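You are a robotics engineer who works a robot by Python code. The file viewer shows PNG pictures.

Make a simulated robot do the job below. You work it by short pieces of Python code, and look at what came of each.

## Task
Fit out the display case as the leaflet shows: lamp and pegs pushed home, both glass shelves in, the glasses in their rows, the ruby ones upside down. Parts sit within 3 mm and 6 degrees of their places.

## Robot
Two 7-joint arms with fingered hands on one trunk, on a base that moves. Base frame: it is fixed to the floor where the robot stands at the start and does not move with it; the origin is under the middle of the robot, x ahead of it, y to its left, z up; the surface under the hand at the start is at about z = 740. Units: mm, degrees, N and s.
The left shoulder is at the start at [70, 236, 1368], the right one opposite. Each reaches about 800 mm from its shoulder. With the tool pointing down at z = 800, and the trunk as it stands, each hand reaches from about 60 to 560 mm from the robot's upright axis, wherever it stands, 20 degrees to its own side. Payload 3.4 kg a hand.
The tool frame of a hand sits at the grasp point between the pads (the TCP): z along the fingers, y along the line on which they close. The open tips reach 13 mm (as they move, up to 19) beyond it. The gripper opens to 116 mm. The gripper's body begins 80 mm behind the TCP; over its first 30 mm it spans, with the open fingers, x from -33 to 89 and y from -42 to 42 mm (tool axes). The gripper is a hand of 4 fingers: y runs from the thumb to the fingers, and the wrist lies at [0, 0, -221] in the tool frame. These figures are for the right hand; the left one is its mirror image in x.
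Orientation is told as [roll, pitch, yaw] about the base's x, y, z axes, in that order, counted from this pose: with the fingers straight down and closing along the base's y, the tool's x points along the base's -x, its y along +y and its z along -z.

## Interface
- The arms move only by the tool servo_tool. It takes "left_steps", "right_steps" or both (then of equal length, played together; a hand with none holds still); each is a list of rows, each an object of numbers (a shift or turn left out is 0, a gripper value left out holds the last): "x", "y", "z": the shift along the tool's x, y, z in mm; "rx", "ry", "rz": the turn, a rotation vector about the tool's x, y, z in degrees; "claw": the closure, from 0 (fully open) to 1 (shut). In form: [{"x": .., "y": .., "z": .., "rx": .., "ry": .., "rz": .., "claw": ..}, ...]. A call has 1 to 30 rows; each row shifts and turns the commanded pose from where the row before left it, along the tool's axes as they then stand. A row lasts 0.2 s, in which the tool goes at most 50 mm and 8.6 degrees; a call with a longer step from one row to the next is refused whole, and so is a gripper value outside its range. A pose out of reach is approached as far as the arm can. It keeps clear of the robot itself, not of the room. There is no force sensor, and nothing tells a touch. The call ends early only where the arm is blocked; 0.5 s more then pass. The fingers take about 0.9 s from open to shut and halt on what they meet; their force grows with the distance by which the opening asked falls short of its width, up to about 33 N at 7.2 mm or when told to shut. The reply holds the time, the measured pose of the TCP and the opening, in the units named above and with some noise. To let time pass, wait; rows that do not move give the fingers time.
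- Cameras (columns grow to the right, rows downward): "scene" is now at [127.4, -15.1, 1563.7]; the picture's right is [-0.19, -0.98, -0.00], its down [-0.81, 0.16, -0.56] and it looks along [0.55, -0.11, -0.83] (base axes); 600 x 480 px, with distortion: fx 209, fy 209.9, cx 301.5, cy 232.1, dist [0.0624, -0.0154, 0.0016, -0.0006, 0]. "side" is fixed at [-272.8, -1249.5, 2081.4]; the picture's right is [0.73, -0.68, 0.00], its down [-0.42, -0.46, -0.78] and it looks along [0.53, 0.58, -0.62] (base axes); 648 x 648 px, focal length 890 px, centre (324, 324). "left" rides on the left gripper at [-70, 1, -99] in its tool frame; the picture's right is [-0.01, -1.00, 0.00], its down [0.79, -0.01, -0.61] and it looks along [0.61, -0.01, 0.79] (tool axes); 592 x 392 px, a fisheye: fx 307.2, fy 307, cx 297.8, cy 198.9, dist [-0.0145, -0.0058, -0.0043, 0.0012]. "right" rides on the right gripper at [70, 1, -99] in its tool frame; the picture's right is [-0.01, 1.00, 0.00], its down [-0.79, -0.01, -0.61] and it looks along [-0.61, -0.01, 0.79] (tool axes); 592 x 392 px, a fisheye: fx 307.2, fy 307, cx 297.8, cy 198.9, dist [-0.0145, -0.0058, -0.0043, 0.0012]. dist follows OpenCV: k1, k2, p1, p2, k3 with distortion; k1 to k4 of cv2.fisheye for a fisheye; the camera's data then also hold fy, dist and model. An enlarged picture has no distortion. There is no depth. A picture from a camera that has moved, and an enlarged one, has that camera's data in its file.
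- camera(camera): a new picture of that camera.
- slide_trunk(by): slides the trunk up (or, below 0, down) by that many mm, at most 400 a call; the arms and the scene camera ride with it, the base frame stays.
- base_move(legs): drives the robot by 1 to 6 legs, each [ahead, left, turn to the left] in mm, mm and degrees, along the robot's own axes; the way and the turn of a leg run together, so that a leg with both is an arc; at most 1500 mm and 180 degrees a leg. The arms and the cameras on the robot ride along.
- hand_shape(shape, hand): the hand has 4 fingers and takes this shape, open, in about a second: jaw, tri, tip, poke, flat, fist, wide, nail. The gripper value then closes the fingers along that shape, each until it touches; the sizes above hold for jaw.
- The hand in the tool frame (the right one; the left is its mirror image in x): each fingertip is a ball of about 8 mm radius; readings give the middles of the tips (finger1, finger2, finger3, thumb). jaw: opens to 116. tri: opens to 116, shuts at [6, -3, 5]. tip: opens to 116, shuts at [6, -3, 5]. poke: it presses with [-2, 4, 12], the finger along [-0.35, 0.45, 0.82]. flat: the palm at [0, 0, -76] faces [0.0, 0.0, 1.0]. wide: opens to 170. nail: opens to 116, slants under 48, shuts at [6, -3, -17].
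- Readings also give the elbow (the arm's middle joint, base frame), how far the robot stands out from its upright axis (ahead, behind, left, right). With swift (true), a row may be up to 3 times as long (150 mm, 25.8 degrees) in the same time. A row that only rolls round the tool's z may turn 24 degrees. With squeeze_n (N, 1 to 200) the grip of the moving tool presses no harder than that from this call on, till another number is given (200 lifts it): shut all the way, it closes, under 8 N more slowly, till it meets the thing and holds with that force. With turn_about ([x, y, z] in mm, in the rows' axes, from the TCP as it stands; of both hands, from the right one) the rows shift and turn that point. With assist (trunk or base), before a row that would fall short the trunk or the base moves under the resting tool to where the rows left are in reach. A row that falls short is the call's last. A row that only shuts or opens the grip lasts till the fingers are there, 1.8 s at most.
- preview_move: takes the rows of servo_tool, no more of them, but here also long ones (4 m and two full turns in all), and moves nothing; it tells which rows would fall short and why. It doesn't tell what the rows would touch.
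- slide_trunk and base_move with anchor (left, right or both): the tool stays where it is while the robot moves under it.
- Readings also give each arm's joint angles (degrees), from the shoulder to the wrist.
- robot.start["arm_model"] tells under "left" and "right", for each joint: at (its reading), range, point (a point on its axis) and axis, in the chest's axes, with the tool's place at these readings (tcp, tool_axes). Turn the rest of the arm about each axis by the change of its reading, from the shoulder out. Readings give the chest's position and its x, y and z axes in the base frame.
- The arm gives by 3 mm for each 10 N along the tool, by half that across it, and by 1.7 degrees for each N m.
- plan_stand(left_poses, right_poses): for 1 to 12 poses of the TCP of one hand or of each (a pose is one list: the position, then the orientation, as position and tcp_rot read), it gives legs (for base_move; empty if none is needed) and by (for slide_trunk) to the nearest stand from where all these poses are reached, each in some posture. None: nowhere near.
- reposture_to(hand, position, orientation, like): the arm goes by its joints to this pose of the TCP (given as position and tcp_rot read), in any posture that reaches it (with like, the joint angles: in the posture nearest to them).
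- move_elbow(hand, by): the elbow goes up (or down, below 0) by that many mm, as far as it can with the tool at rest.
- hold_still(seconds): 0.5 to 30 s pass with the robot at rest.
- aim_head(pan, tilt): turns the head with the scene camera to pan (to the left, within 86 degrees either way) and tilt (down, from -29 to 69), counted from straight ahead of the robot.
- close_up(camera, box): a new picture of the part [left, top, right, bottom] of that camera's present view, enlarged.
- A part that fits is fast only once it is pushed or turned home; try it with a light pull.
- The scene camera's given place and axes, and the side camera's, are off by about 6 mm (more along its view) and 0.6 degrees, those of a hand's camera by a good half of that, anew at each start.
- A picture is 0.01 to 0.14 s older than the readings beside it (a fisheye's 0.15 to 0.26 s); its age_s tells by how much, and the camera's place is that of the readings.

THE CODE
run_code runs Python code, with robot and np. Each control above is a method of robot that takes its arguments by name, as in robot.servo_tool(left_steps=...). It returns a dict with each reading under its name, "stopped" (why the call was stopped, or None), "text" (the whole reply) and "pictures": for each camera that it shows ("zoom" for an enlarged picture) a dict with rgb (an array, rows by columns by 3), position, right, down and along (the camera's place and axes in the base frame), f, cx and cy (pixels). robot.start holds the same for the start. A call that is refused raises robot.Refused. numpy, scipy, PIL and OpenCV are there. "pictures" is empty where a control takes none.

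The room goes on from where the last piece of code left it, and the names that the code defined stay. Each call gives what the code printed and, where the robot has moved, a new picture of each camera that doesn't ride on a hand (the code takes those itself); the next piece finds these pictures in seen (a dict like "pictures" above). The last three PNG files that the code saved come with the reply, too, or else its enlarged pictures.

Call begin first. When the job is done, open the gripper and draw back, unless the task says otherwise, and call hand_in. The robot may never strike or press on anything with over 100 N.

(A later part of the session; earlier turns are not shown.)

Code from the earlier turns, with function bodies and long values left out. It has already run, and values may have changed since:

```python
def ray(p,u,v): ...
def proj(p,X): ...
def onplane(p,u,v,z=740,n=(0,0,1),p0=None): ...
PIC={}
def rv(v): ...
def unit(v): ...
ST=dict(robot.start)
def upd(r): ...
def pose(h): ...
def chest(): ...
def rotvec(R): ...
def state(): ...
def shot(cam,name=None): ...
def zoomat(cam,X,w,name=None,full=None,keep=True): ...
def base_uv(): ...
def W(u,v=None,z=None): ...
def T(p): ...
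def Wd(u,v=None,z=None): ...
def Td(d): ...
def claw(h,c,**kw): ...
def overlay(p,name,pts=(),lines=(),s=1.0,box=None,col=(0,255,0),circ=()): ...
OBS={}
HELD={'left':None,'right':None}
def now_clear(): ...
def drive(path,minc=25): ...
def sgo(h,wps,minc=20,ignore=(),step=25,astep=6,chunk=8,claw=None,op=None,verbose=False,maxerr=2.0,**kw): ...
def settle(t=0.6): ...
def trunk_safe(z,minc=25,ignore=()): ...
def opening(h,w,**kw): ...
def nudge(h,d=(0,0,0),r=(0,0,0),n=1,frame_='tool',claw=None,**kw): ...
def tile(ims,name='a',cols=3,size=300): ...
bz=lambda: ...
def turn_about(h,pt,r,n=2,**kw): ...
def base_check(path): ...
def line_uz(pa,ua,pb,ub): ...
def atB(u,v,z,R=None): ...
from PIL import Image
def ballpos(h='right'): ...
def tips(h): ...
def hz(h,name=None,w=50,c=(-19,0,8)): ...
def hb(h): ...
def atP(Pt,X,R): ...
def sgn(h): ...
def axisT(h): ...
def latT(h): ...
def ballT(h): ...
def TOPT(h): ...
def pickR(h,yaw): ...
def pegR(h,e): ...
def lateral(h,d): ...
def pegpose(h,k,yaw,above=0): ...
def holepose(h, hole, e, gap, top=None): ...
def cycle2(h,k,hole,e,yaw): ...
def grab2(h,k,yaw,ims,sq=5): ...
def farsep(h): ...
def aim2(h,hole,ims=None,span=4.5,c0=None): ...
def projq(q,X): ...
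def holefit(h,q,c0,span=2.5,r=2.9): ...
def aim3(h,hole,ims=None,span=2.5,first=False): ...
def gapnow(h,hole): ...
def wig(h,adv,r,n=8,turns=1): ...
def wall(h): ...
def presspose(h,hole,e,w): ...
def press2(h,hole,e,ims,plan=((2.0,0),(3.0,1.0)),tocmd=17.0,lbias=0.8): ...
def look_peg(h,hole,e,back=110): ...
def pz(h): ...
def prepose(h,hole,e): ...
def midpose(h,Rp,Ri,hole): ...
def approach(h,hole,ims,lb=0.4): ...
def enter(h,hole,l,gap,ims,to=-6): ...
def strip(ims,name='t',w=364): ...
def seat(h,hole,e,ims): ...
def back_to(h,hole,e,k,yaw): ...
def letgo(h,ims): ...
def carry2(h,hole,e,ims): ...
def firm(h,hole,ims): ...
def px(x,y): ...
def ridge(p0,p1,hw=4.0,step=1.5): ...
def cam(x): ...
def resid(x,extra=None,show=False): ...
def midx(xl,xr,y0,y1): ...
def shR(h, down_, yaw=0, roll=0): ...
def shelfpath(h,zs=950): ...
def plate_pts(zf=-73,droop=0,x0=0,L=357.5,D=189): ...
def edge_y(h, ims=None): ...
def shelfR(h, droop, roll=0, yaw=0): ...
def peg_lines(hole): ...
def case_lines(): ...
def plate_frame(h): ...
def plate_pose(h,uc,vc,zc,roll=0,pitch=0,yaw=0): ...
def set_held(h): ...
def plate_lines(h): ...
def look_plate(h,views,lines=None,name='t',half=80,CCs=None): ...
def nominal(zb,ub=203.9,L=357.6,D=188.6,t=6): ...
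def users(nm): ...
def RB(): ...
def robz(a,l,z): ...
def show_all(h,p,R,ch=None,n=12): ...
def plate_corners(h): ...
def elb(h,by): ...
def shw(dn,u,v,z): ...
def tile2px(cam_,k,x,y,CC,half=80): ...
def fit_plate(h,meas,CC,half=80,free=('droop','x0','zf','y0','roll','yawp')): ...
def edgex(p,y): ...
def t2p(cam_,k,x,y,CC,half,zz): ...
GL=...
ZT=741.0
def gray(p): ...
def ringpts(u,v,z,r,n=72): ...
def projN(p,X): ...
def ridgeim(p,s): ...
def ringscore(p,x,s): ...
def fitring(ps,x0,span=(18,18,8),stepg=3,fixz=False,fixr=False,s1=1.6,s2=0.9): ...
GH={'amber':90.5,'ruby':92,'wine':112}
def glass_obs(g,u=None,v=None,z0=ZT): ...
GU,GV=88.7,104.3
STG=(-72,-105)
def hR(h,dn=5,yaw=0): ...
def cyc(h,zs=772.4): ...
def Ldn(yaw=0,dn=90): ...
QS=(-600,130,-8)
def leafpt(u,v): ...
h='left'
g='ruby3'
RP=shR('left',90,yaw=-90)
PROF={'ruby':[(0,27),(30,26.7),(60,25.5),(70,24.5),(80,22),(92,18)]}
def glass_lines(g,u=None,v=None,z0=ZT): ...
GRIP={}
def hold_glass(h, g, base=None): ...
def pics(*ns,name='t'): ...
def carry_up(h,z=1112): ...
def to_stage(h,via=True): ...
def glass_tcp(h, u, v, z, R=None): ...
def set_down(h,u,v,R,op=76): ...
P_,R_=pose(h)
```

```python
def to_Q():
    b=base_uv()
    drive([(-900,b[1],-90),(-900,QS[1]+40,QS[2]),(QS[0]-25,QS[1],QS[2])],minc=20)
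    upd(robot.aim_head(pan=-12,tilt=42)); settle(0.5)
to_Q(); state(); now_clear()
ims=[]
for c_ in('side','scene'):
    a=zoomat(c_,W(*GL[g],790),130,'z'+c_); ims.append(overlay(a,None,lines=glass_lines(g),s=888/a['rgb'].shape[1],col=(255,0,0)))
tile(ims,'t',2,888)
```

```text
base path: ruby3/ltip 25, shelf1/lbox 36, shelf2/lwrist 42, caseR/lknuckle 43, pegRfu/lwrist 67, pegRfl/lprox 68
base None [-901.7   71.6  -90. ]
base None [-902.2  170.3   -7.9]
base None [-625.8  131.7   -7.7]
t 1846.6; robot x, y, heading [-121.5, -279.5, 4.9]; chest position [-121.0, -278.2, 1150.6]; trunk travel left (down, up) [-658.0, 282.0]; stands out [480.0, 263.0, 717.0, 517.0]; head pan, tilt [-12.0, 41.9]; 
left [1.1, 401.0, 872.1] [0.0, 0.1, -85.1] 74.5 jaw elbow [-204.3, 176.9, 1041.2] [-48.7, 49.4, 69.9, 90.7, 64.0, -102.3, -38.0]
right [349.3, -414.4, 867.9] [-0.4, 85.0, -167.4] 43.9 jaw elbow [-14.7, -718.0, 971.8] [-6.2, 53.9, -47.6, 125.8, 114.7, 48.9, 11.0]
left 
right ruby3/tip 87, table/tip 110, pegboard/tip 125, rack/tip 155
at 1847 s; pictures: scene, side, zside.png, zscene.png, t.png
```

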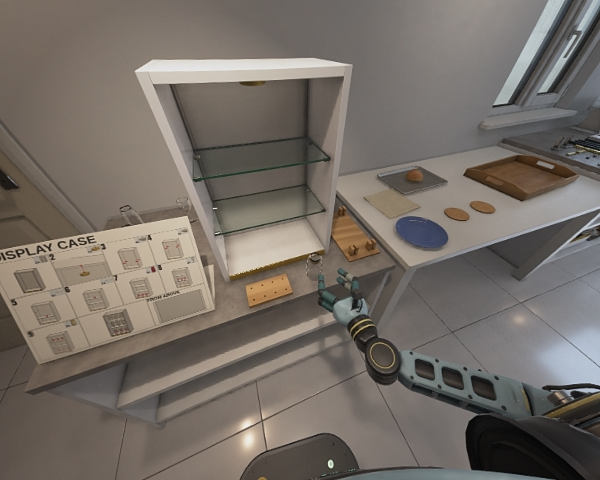

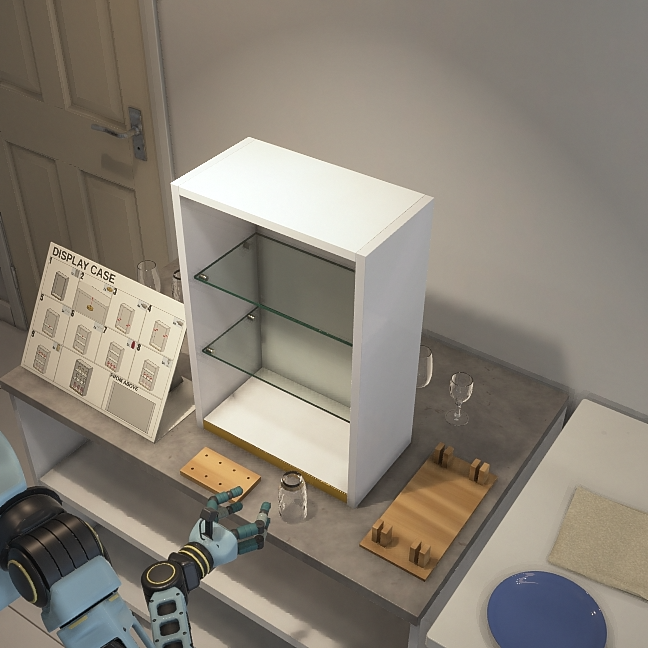

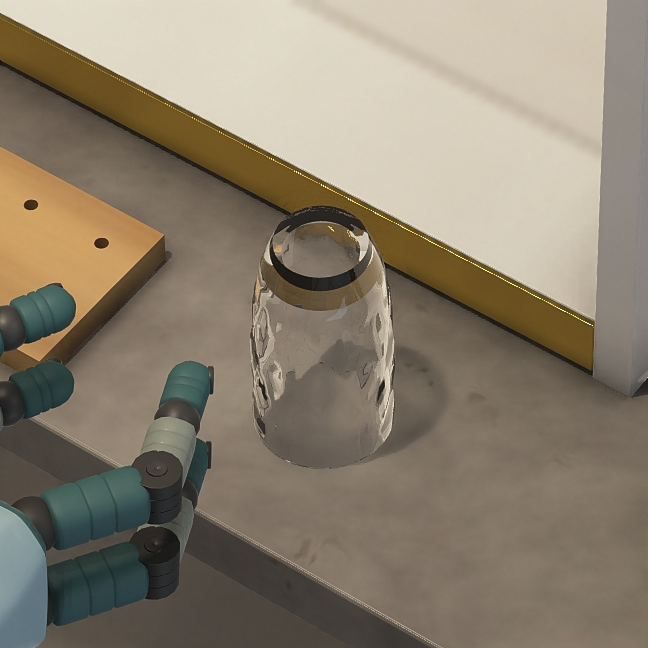

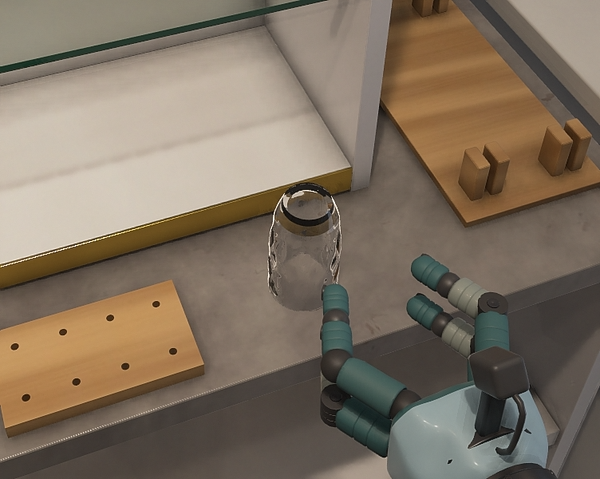

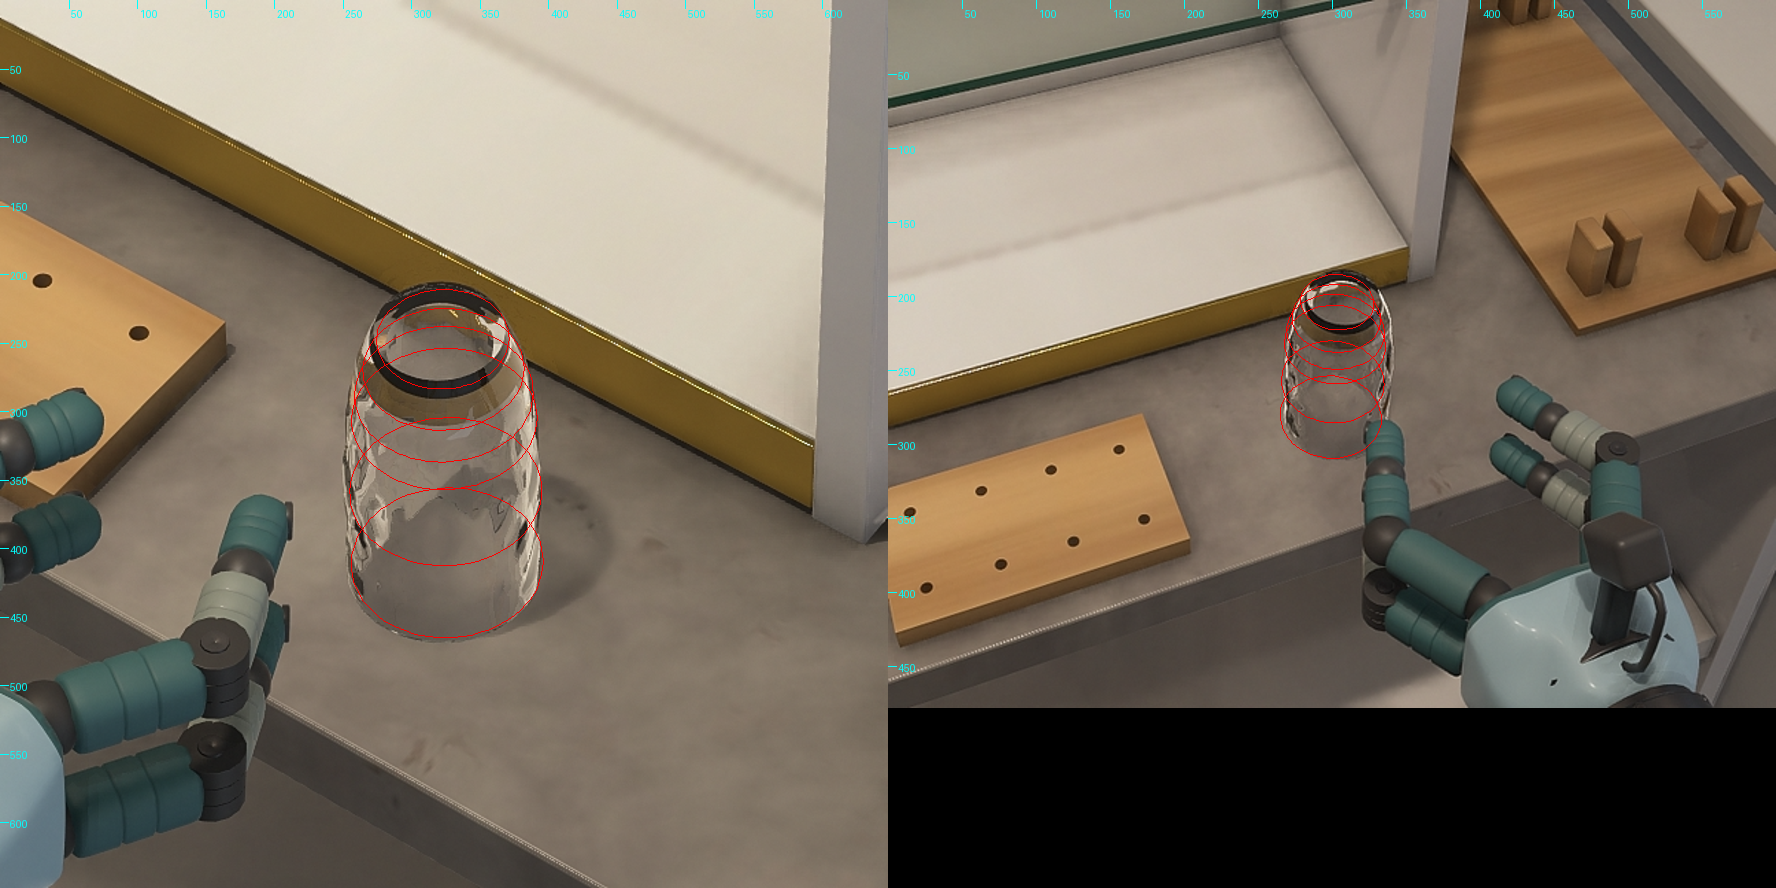

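```python
PROF['ruby']=[(0,27),(30,27.8),(55,26.5),(70,24.8),(82,22.5),(92.5,19.8)]
GH['ruby']=92.5
x,sc=fitring([PIC['zside'],PIC['zscene']],[*GL[g],ZT+92.5,18],span=(4,4,4),stepg=1,s1=3,s2=2.5); print(x.round(1),sc)
h='right'; RH=hR('right',7); HT={'ruby':48,'amber':50,'wine':88}
opening(h,84)
drive([(QS[0],QS[1],QS[2])],minc=20)
trunk_safe(1075,minc=25)
def pre_pose(g,back=75,u=None,v=None,z0=ZT,R=None):
    if u is None: u,v=GL[g]
    R=RH if R is None else R
    return W(u,v,z0+HT[g[:-1]])-R[:,2]*3.5-Wd([back,0,0]),R
sgo(h,[pre_pose(g)],minc=15,step=12,verbose=True)
settle(0.5); p=shot(h,'r1')
overlay(p,'r1',lines=glass_lines(g),s=2,col=(255,0,0))
```

```text
[ -75.  -105.4  835.8   17.9] [0.19, 0.235]
base path: ruby3/rtip 69, table/rtip 102, pegboard/rtip 106, rack/rtip 125
base None [-598.3  128.4   -7.7]
trunk: table/rtip 32, pegboard/rtip 57, ruby3/rtip 67
chest z 1074.5
  sim [-150.  -104.3  789.4] ikerr 0.0 dq 7 [ -2.  51. -47. 123. 122.  47.   6.] elb [-581. -312.  887.] | table/tip 20, pegboard/tip 45, ruby3/tip 49
right at [-148.9 -105.1  789.1] err [ 1.1 -0.8 -0.3] [ 0.1 -0.   0. ] op 83.8 elb [-578. -314.  887.] q [ -2.  51. -47. 124. 122.  47.   6.] | table/tip 20, pegboard/tip 46, ruby3/tip 48
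at 1852 s; pictures: scene, side, r1.png
```

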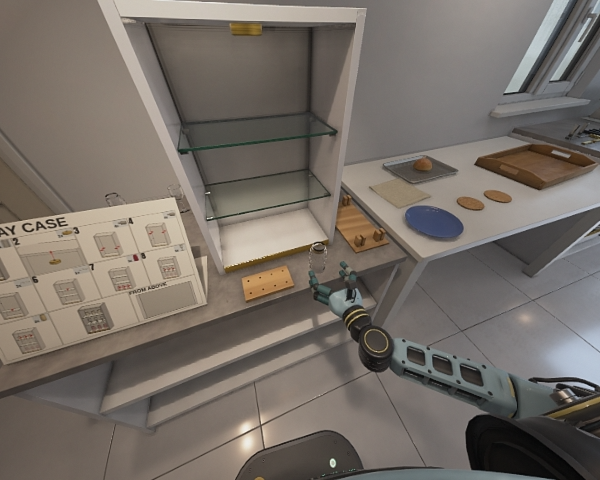

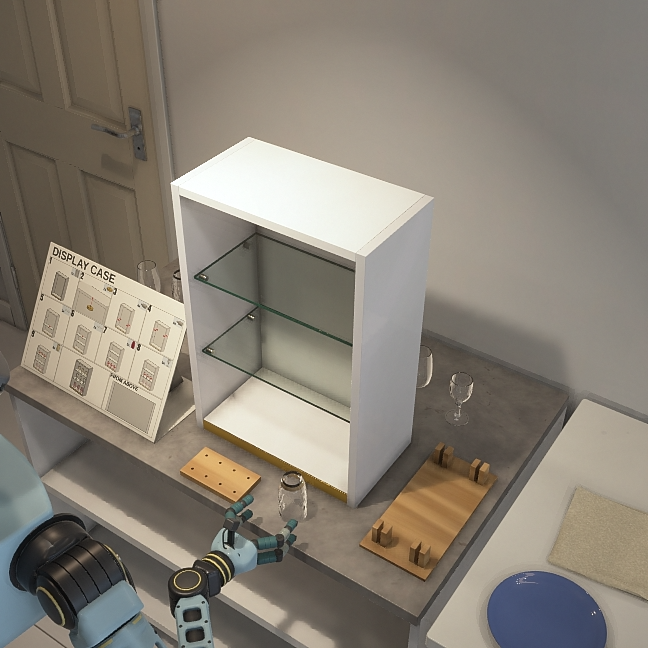

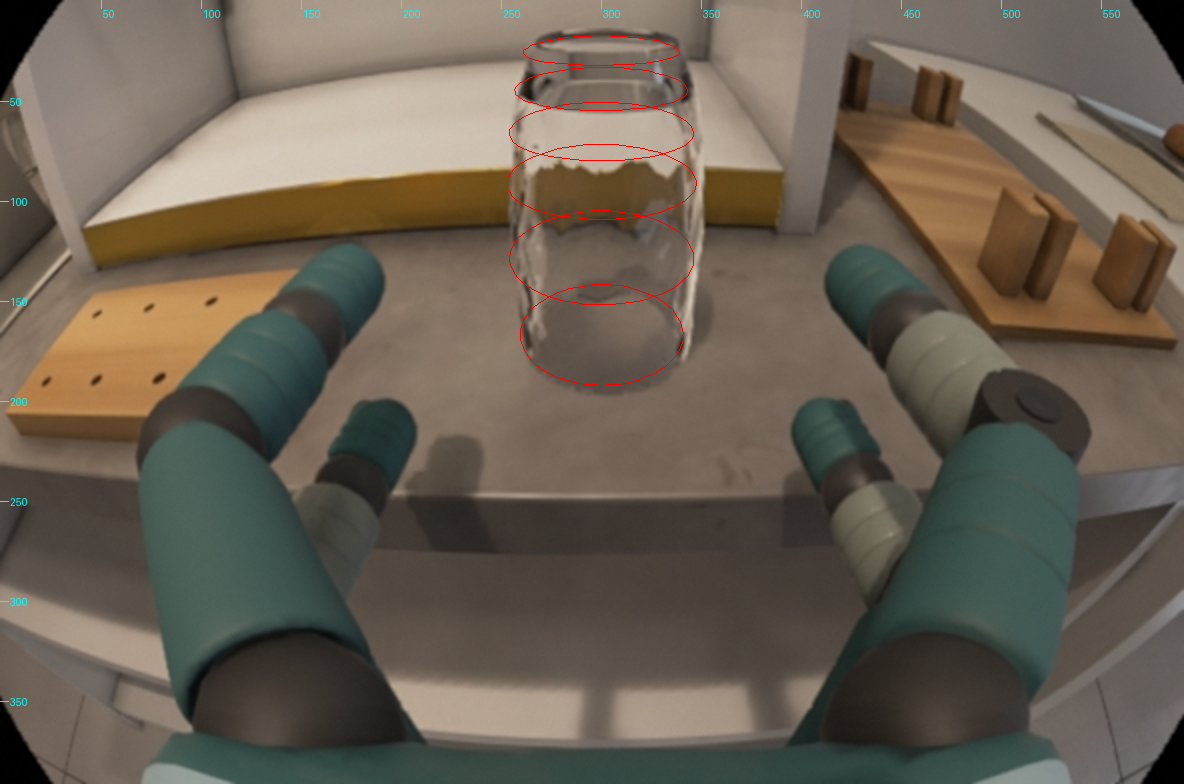

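```python
GH['ruby']=94.8; PROF['ruby']=[(0,27.2),(30,28),(55,26.8),(70,25.2),(83,22.5),(94.8,19.3)]
GL[g]=[-75,-105.4]; glass_obs(g)
sgo(h,[pre_pose(g,30),pre_pose(g,0)],minc=5,step=8,ignore=(g,))
settle(0.5); p=shot(h,'r2')
print(opening(h,64,squeeze_n=8)); print(claw(h,1,squeeze_n=8)); settle(0.5)
print(T(pose(h)[0]),tips(h).round(1),ST[h+'_opening']); p=shot(h,'r3')
tile([overlay(PIC[n],None,lines=glass_lines(g),s=1.5,col=(255,0,0)) for n in('r2','r3')],'t',2,888)
```

```text
right at [ -79.  -103.4  789.7] err [-0.5  2.   0.3] [ 0.1  0.2 -0.2] op 83.8 elb [-534. -290.  866.] q [  9.  43. -47. 113. 130.  42.  -1.] | table/tip 20, pegboard/knuckle 33
63.3
44.7
[ -76.8 -103.1  790.8] [[ 19.3  31.3   4.6]
 [-19.   33.4   5.4]
 [-19.3 -31.1   5.5]
 [ 19.1 -28.4   4.7]] 44.9
at 1858 s; pictures: scene, side, r2.png, r3.png, t.png
```

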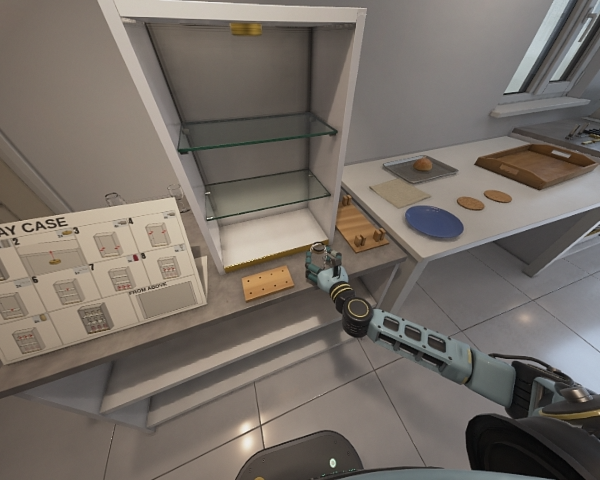

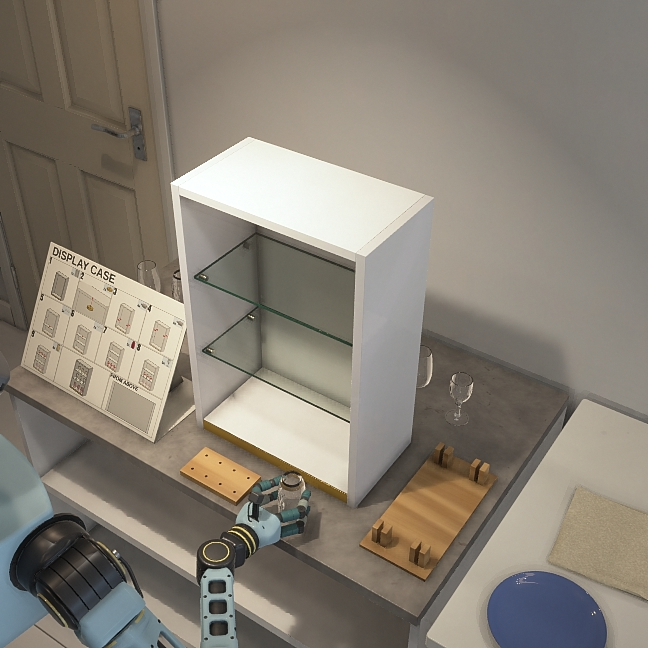

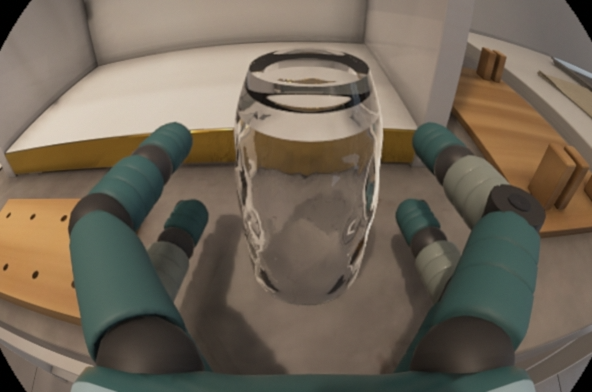

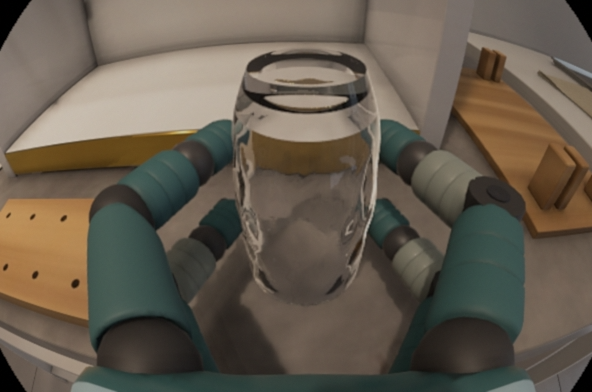

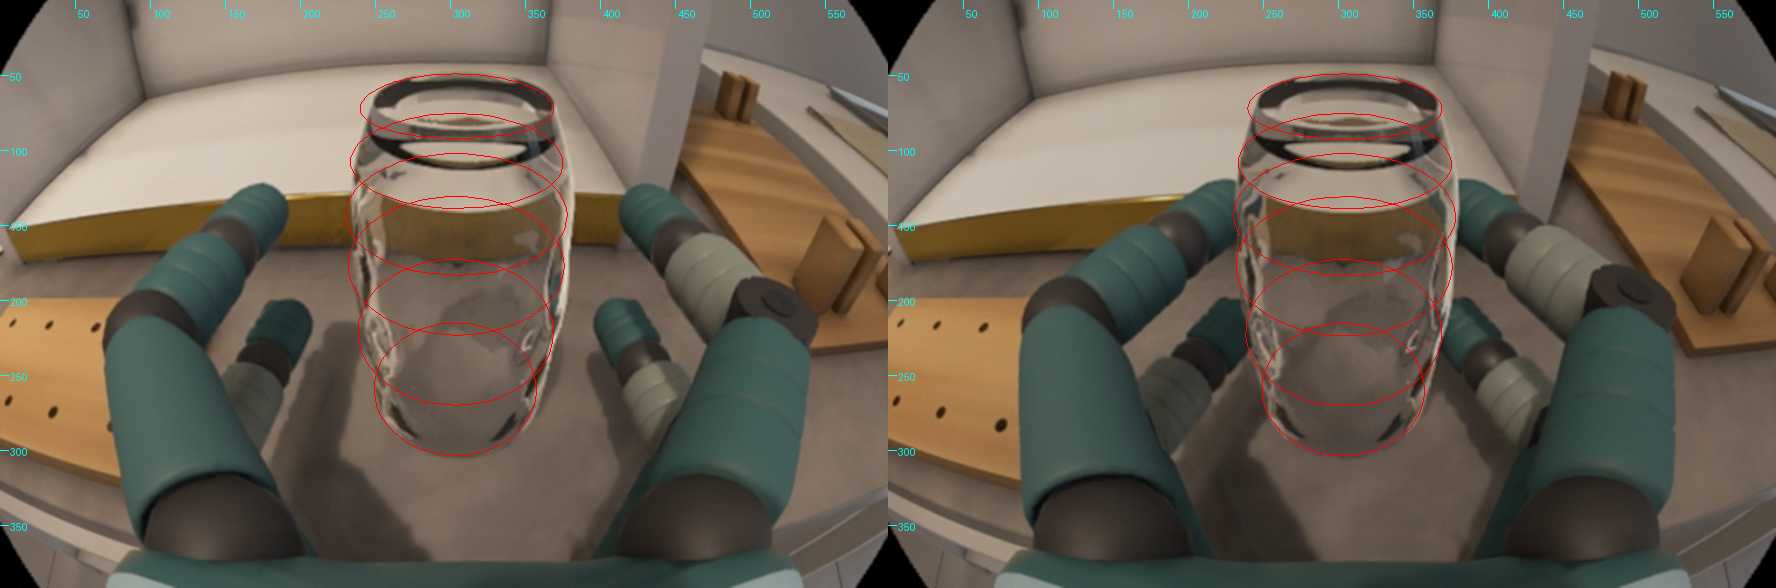

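```python
def pose_avg(h,n=5):
    Ps=[];Rs=[]
    for i in range(n):
        settle(0.5); P_,R_=pose(h); Ps.append(P_); Rs.append(R_)
    Rm=Rs[0]@rv(np.mean([rotvec(Rs[0].T@r_o) for r_o in Rs],0))
    return np.mean(Ps,0),Rm,np.std(Ps,0)
Pm,Rm,sd=pose_avg(h); print(T(Pm),sd)
hold_glass(h,g,base=W(-75,-105.2,ZT))
GRIP[h]['b']=Rm.T@(W(-75,-105.2,ZT)-Pm); GRIP[h]['ax']=Rm.T@[0,0,1.]; print(GRIP[h])
ZF=772.4
sgo(h,[glass_tcp(h,-75,-105.2,ZT+14,RH)],minc=-3,step=4)
wp=[glass_tcp(h,-75,-105,ZF+12,RH),glass_tcp(h,-60,GV,ZF+12,RH),glass_tcp(h,GU,GV,ZF+7,RH)]
sgo(h,wp,minc=3,step=12,verbose=True)
Pm,Rm,sd=pose_avg(h,4); print('model base',T(Pm+Rm@GRIP[h]['b']),sd); p=shot(h,'r4')
def view_glass(g,u,v,z0,cams=('side','scene'),w=90,name='t',extra=()):
    ims=[]
    for c_ in cams:
        a=zoomat(c_,W(u,v,z0+GH[g[:-1]]/2),w if c_ in('side','scene') else 260,'z'+c_); X,Y=proj(a,W(u,v,z0+GH[g[:-1]]/2))
        hw=int(min(X,Y,a['rgb'].shape[1]-X,a['rgb'].shape[0]-Y,230))
        L=glass_lines(g,u,v,z0); ims.append(overlay(a,None,lines=[L[0],L[-1]]+list(extra),box=(int(X)-hw,int(Y)-hw,int(X)+hw,int(Y)+hw),s=296/hw,col=(255,0,0)))
    tile(ims,name,len(cams),592)
b=T(Pm+Rm@GRIP[h]['b']); view_glass(g,*b,cams=('side','scene','right'))
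```

```text
[ -76.8 -103.1  790.8] [0. 0. 0.]
{'g': 'ruby3', 'b': array([-49.2,   2.2,   7.9]), 'ax': array([ 1. , -0. , -0.1])}
right at [ -79.1 -104.9  803.2] err [-2.4 -1.8 -1.6] [ 0. -0.  0.] op 45.0 elb [-531. -297.  873.] q [ 10.  44. -47. 115. 134.  42.  -3.] | table/HELD 11, pegboard/knuckle 47, caseF/HELD 50
  sim [ -76.8 -102.9  834.2] ikerr 0.0 dq 4 [ 13.  46. -46. 119. 141.  45.  -8.] elb [-527. -302.  880.] | table/HELD 27, caseF/HELD 49, pegboard/knuckle 56, rack/dist 74
  sim [-61.8 106.4 834.2] ikerr 0.0 dq 4 [ 21.   8. -62. 100. 129.  60. -18.] elb [-455. -141.  824.] | pegboard/HELD 31, caseF/HELD 36, table/HELD 42, caseL/tip 61
  sim [ 86.9 106.4 829.2] ikerr 0.0 dq 9 [ 42.  -6. -56.  59. 130.  42.  -7.] elb [-369.  -84.  884.] | caseF/HELD 7, caseL/knuckle 11, shelf1/cam 20, pegboard/HELD 31
right at [ 88.3 106.5 830.3] err [1.4 0.  1.1] [ 0. -0.  0.] op 45.0 elb [-370.  -87.  881.] q [ 41.  -7. -55.  60. 130.  42.  -8.] | caseF/HELD 8, caseL/knuckle 11, shelf1/cam 19
model base [ 90.  104.4 780.5] [0. 0. 0.]
at 1873 s; pictures: scene, side, zscene.png, zright.png, t.png
```

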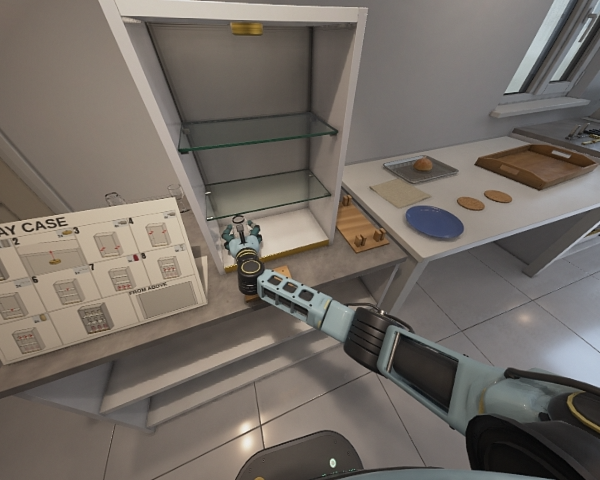

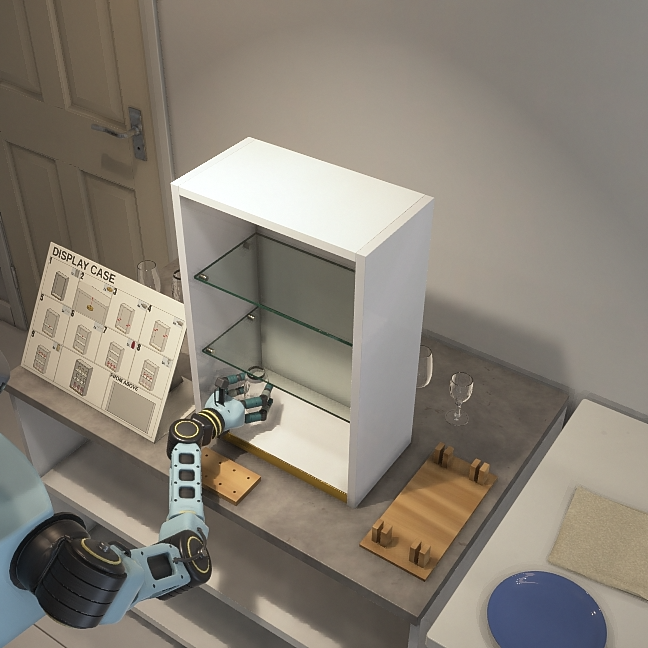

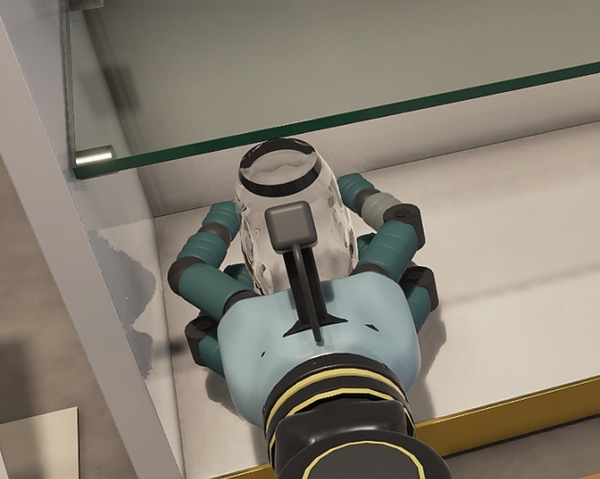

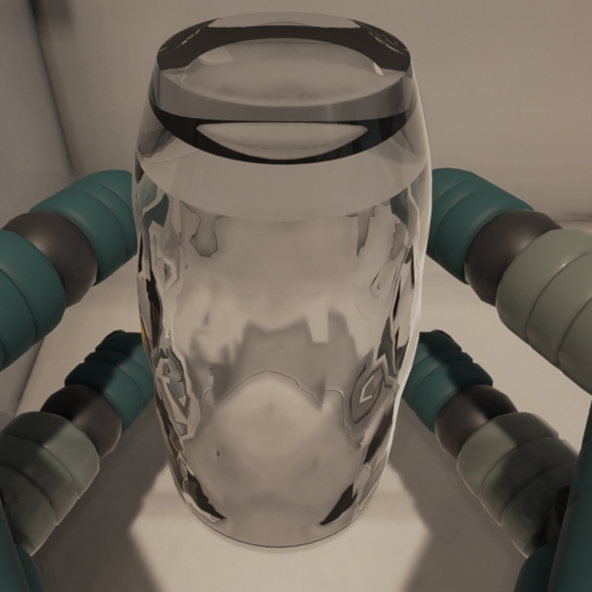

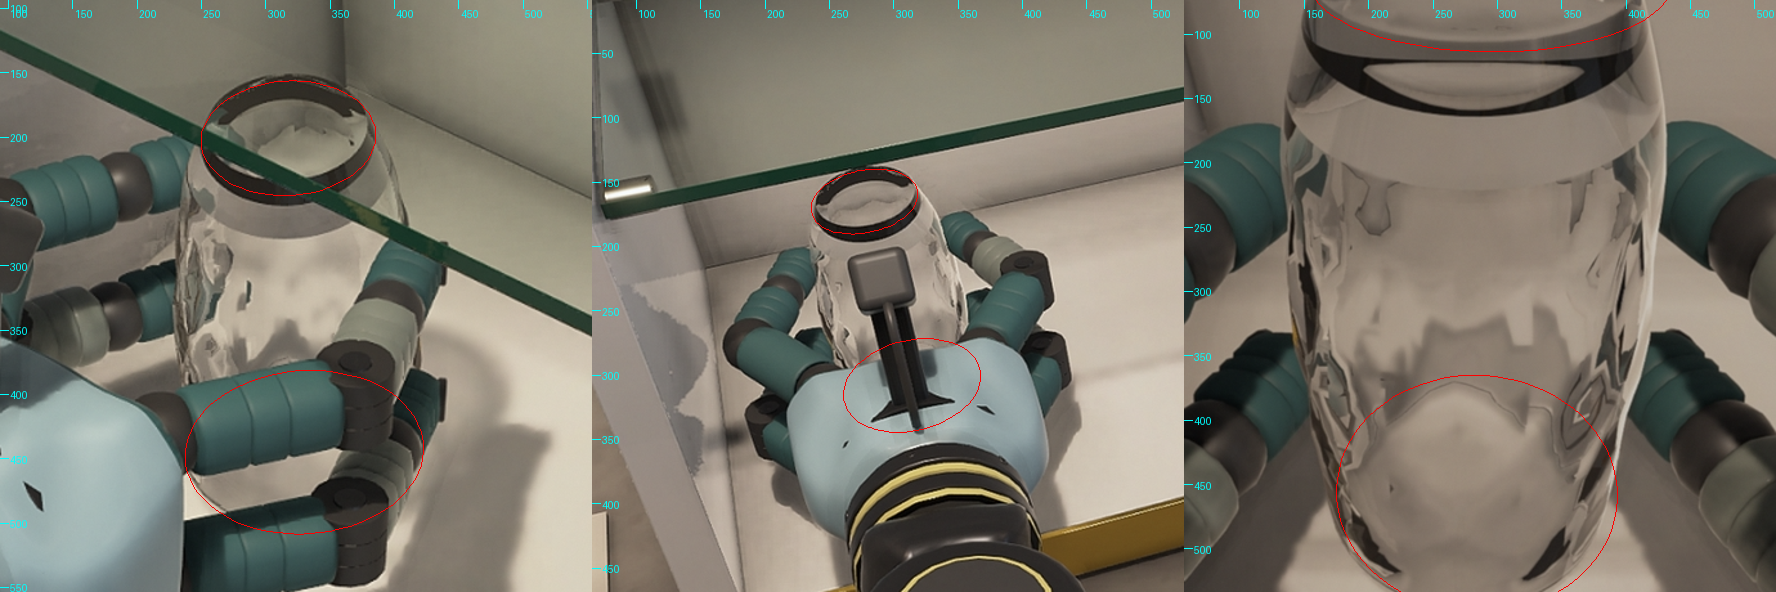

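```python
a=PIC['zright']
def axis_rz(p,x,y,u,v,z0):
    o,w=ray(p,x,y); o=T(o); w=Td(w); d=np.array([u,v])-o[:2]; n=np.linalg.norm(w[:2]); e=w[:2]/n
    t=d@e/n; return e[0]*(-d[1])+e[1]*d[0], o[2]+t*w[2]-z0
Ls=[(158,55),(150,95),(140,140),(134,175),(134,230),(137,300),(147,360),(160,430),(176,487)]
Rs=[(410,50),(416,90),(427,140),(432,175),(431,230),(423,290),(411,370),(396,430),(380,480)]
for l,r_o in zip(Ls,Rs): print(np.round(axis_rz(a,*l,*b),1),np.round(axis_rz(a,*r_o,*b),1))
print('bottom near',T(onplane(a,275,553,z=b[2])),'top far',T(onplane(a,285,12,z=b[2]+94.8)),'top near',T(onplane(a,285,105,z=b[2]+94.8)))
import cv2
def sil(p,g,u,v,z0):
    pr=np.array(PROF[g[:-1]],float); zz=np.linspace(pr[0,0],pr[-1,0],40); rr=np.interp(zz,pr[:,0],pr[:,1])
    X=np.vstack([ringpts(u,v,z0+z,r,90) for z,r in zip(zz,rr)]); uv=projN(p,X).astype(np.float32)
    i=cv2.convexHull(uv,returnPoints=False).ravel(); return X[np.r_[i,i[0]]]
```

```text
[18.8 95.8] [-15.8  96.3]
[20.6 90.7] [-17.5  91.2]
[23.  84.5] [-20.2  84.5]
[24.7 79.4] [-21.9  79.3]
[26.3 70. ] [-23.6  70. ]
[28.1 55.8] [-24.5  57.8]
[28.5 40.6] [-25.7  37.8]
[29.  18.2] [-25.7  18.1]
[28.1 -6.4] [-24.8  -3.1]
bottom near [ 62.  106.9 780.5] top far [108.1 105.2 875.3] top near [ 73.1 106.  875.3]
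at 1873 s; pictures: none, as the robot has not moved
```

```python
PROF['ruby']=[(0,27.1),(18,27.35),(39,27.1),(57,26.3),(70,24.95),(79.3,23.3),(84.5,21.6),(91,19.05),(94.8,17.5)]
def view_glass(g,u,v,z0,cams=('side','scene'),name='t',fresh=True,size=700):
    ims=[]; H=GH[g[:-1]]
    for c_ in cams:
        if fresh:
            w={'side':80,'scene':70}.get(c_)
            if w is None:
                pp=shot(c_); uv=projN(pp,np.vstack(glass_lines(g,u,v,z0))); w=int(max(70,1.25*np.ptp(uv,axis=0).max()))
            a=zoomat(c_,W(u,v,z0+H*0.55),w,None); PIC['z'+c_]=a
        a=PIC['z'+c_]
        S=sil(a,g,u,v,z0); uv=projN(a,S); c0=(uv.min(0)+uv.max(0))/2; hw=int(np.ptp(uv,axis=0).max()*0.56)
        L=[S] if g[:-1]!='wine' else []
        if g[:-1]!='ruby': L+=[glass_lines(g,u,v,z0)[-1]]
        if g[:-1]=='wine': L+=[glass_lines(g,u,v,z0)[0]]
        ims.append(overlay(a,None,lines=L,box=(int(c0[0])-hw,int(c0[1])-hw,int(c0[0])+hw,int(c0[1])+hw),s=size/2/hw,col=(255,0,0)))
        print(c_,'px/mm in tile',round(np.linalg.norm(np.diff(projN(a,np.array([W(u,v,z0+H/2),W(u,v,z0+H/2)+a['right']])),axis=0))*size/2/hw,1),'right is (u,v)',Td(a['right'])[:2].round(2))
    tile(ims,name,len(cams),size)
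view_glass(g,*b,cams=('side','scene'),size=880)
```

```text
side px/mm in tile 7.8 right is (u,v) [ 0.6 -0.8]
scene px/mm in tile 7.8 right is (u,v) [-0.3 -0.9]
at 1873 s; pictures: t.png
```

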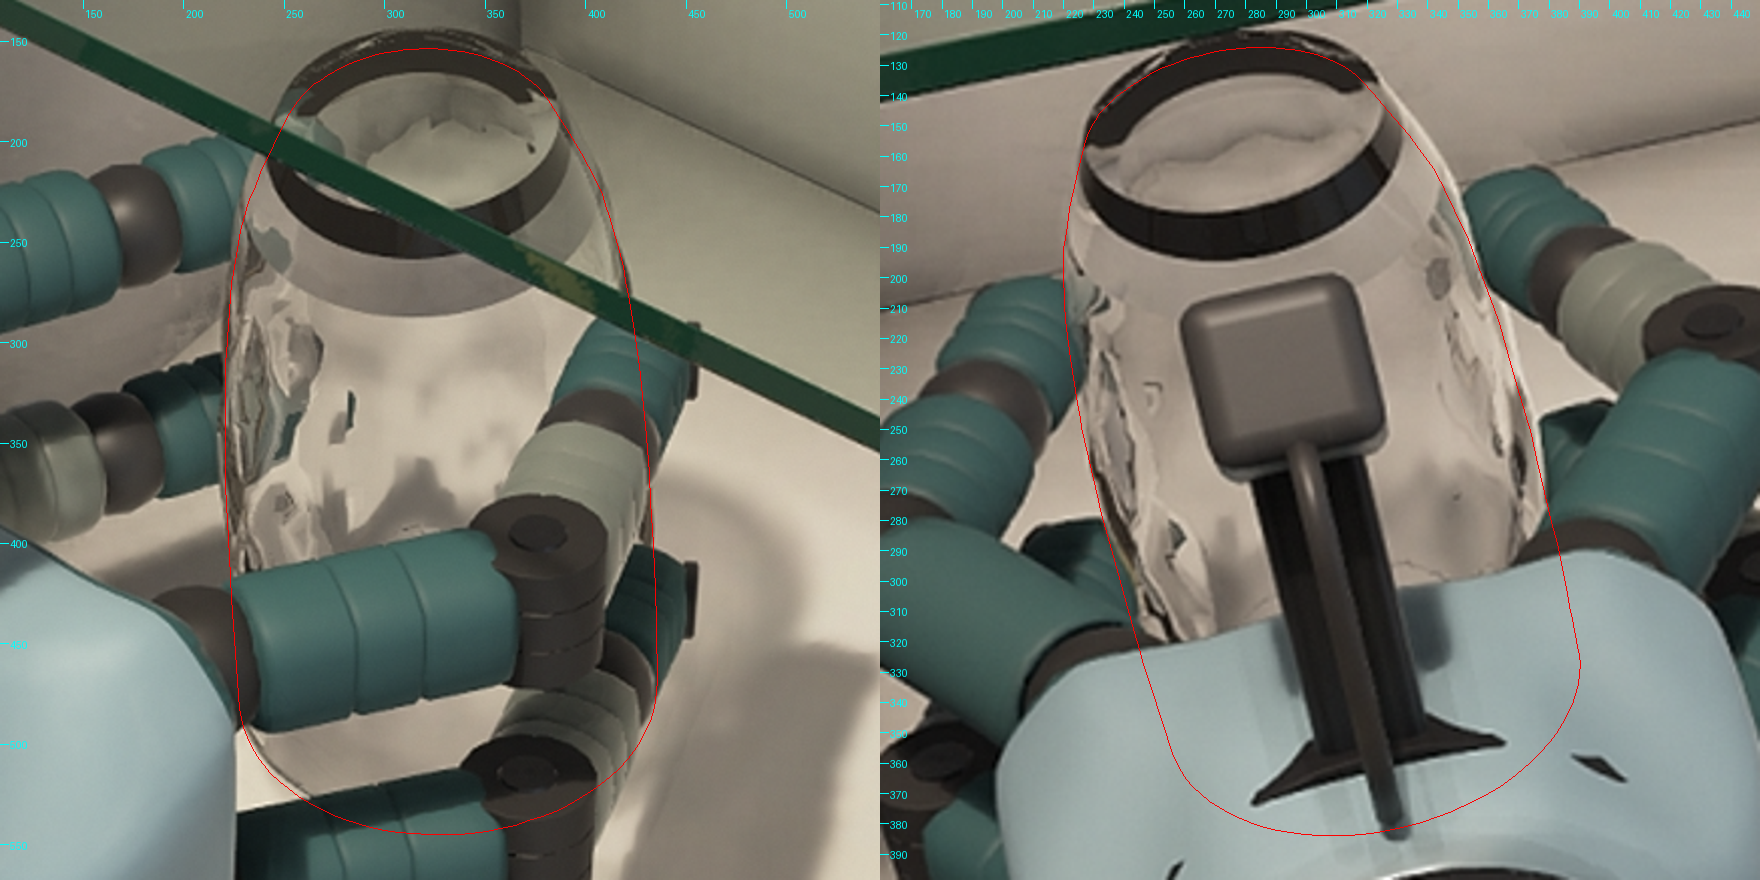

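```python
GH['ruby']=97.3; PROF['ruby']=[(0,27.1),(18,27.35),(39,27.1),(57,26.3),(70,24.95),(79.3,23.3),(84.5,21.6),(91,19.05),(97.3,16.7)]
print(nudge(h,(-0.3,0.1,-8.8),frame_='case',n=4)); settle(0.5)
view_glass(g,GU,GV,ZF,cams=('side','scene'),size=880)
```

```text
[ 0.2 -0.4 -7.8]
side px/mm in tile 7.7 right is (u,v) [ 0.6 -0.8]
scene px/mm in tile 7.7 right is (u,v) [-0.3 -0.9]
at 1875 s; pictures: scene, side, t.png
```

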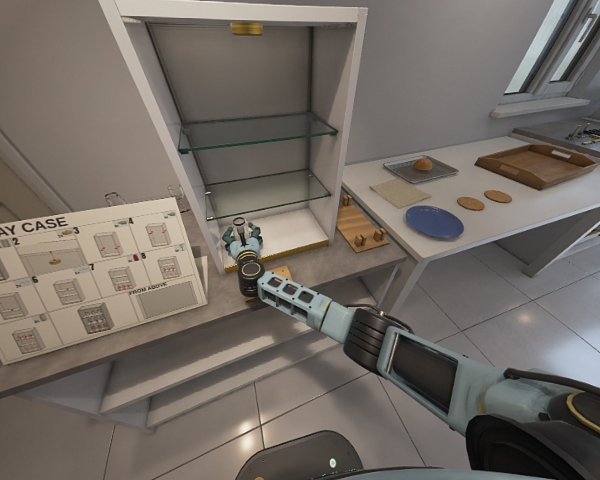

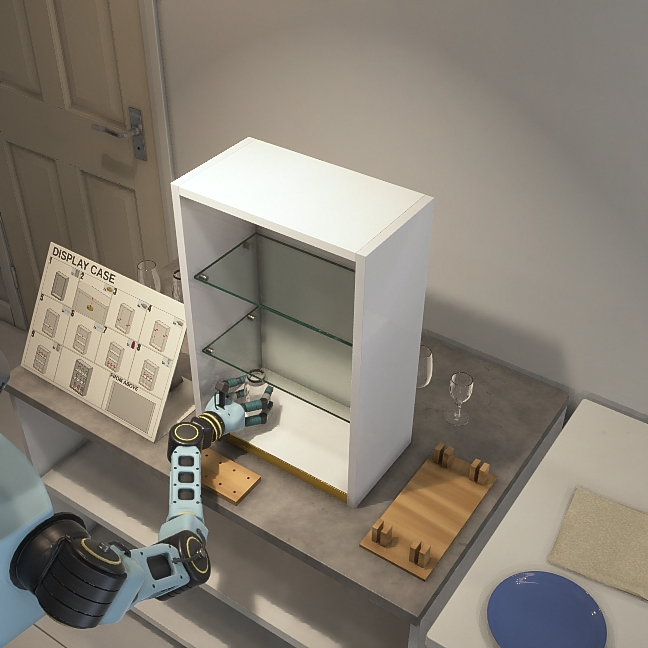

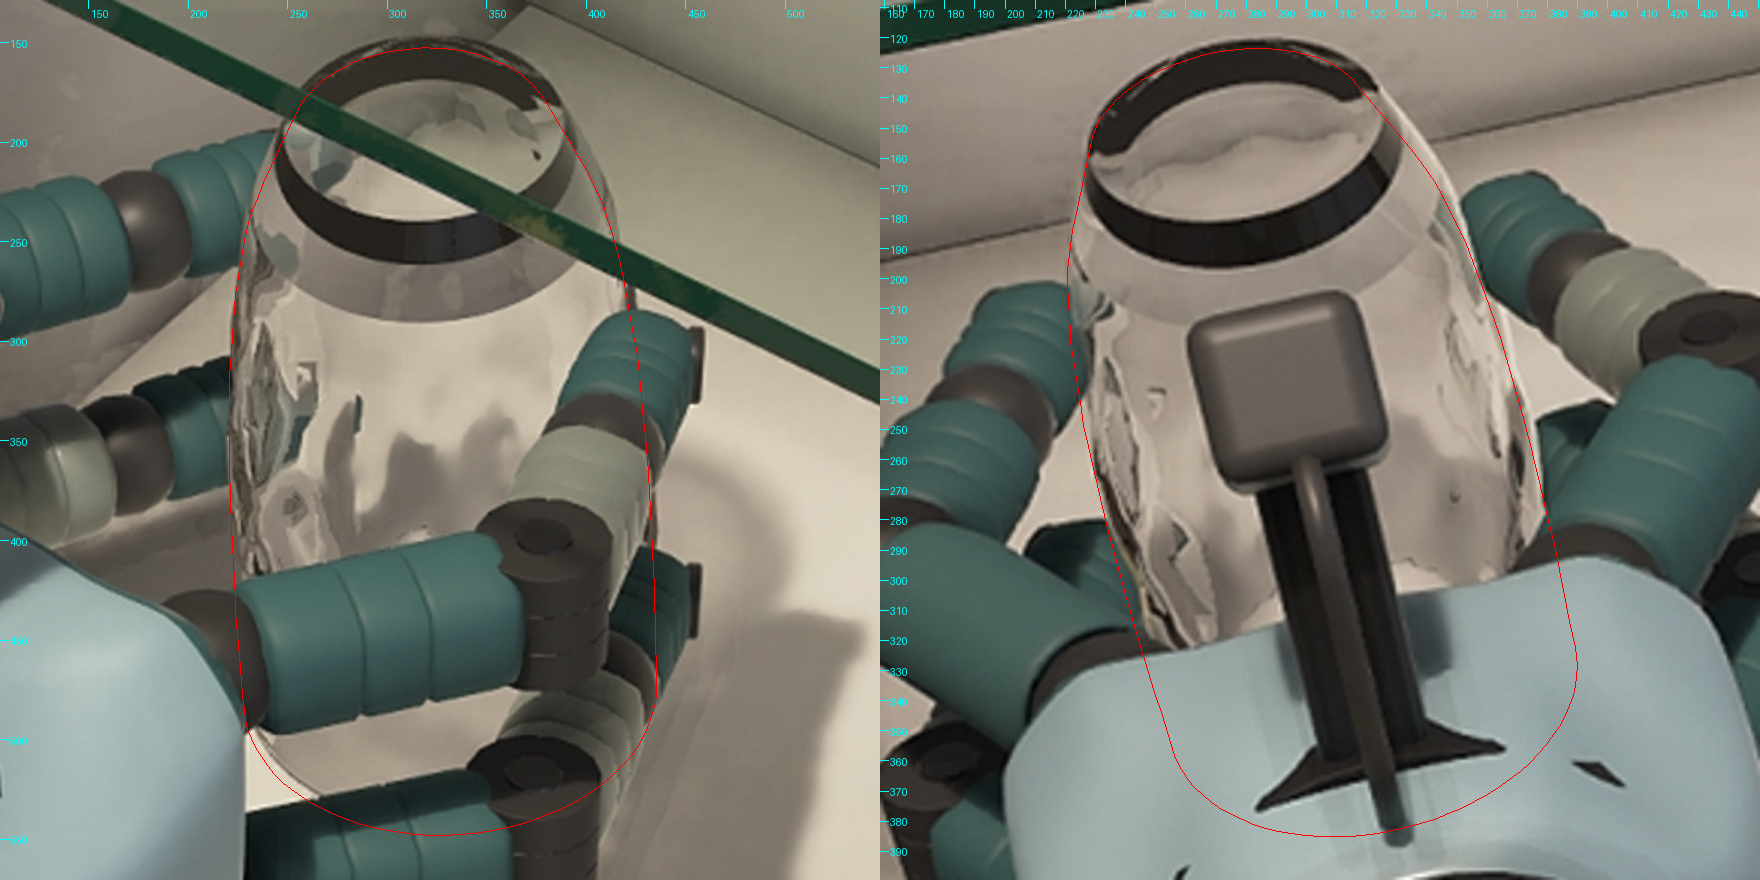

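```python
print(nudge(h,(0,0.5,-2.2),frame_='case',n=2)); settle(0.5); shot(h,'r5')
def let_go(h,op=74):
    w=ST[h+'_opening']; opening(h,w+9); opening(h,op); HELD[h]=None
let_go(h); settle(0.5); shot(h,'r6'); now_clear()
def back_out(h,d=165,minc=2):
    P_,R_=pose(h); sgo(h,[(P_+Wd([-50,0,2]),R_),(P_+Wd([-d,0,6]),R_)],minc=minc,step=10)
back_out(h); glass_obs(g,GU,GV,ZF); settle(0.5); shot(h,'r7')
pics('r5','r6','r7',name='t0')
view_glass(g,GU,GV,ZF,cams=('side','scene','right'),size=600)
```

```text
[-2.   0.3 -2.8]
left table/tip 162, tsideL/dist 181
right caseL/knuckle 6, caseF/box 11, pegboard/box 26, shelf1/cam 28
right at [-78.5 107.9 826.7] err [-0.8  0.7  1.3] [0. 0. 0.] op 74.2 elb [-466. -148.  820.] q [ 19.   9. -64. 102. 126.  61. -17.] | pegboard/dist 46, table/dist 57
side px/mm in tile 5.3 right is (u,v) [ 0.6 -0.8]
scene px/mm in tile 5.3 right is (u,v) [-0.3 -0.9]
right px/mm in tile 4.5 right is (u,v) [ 0. -1.]
at 1883 s; pictures: scene, side, r7.png, t0.png, t.png
```

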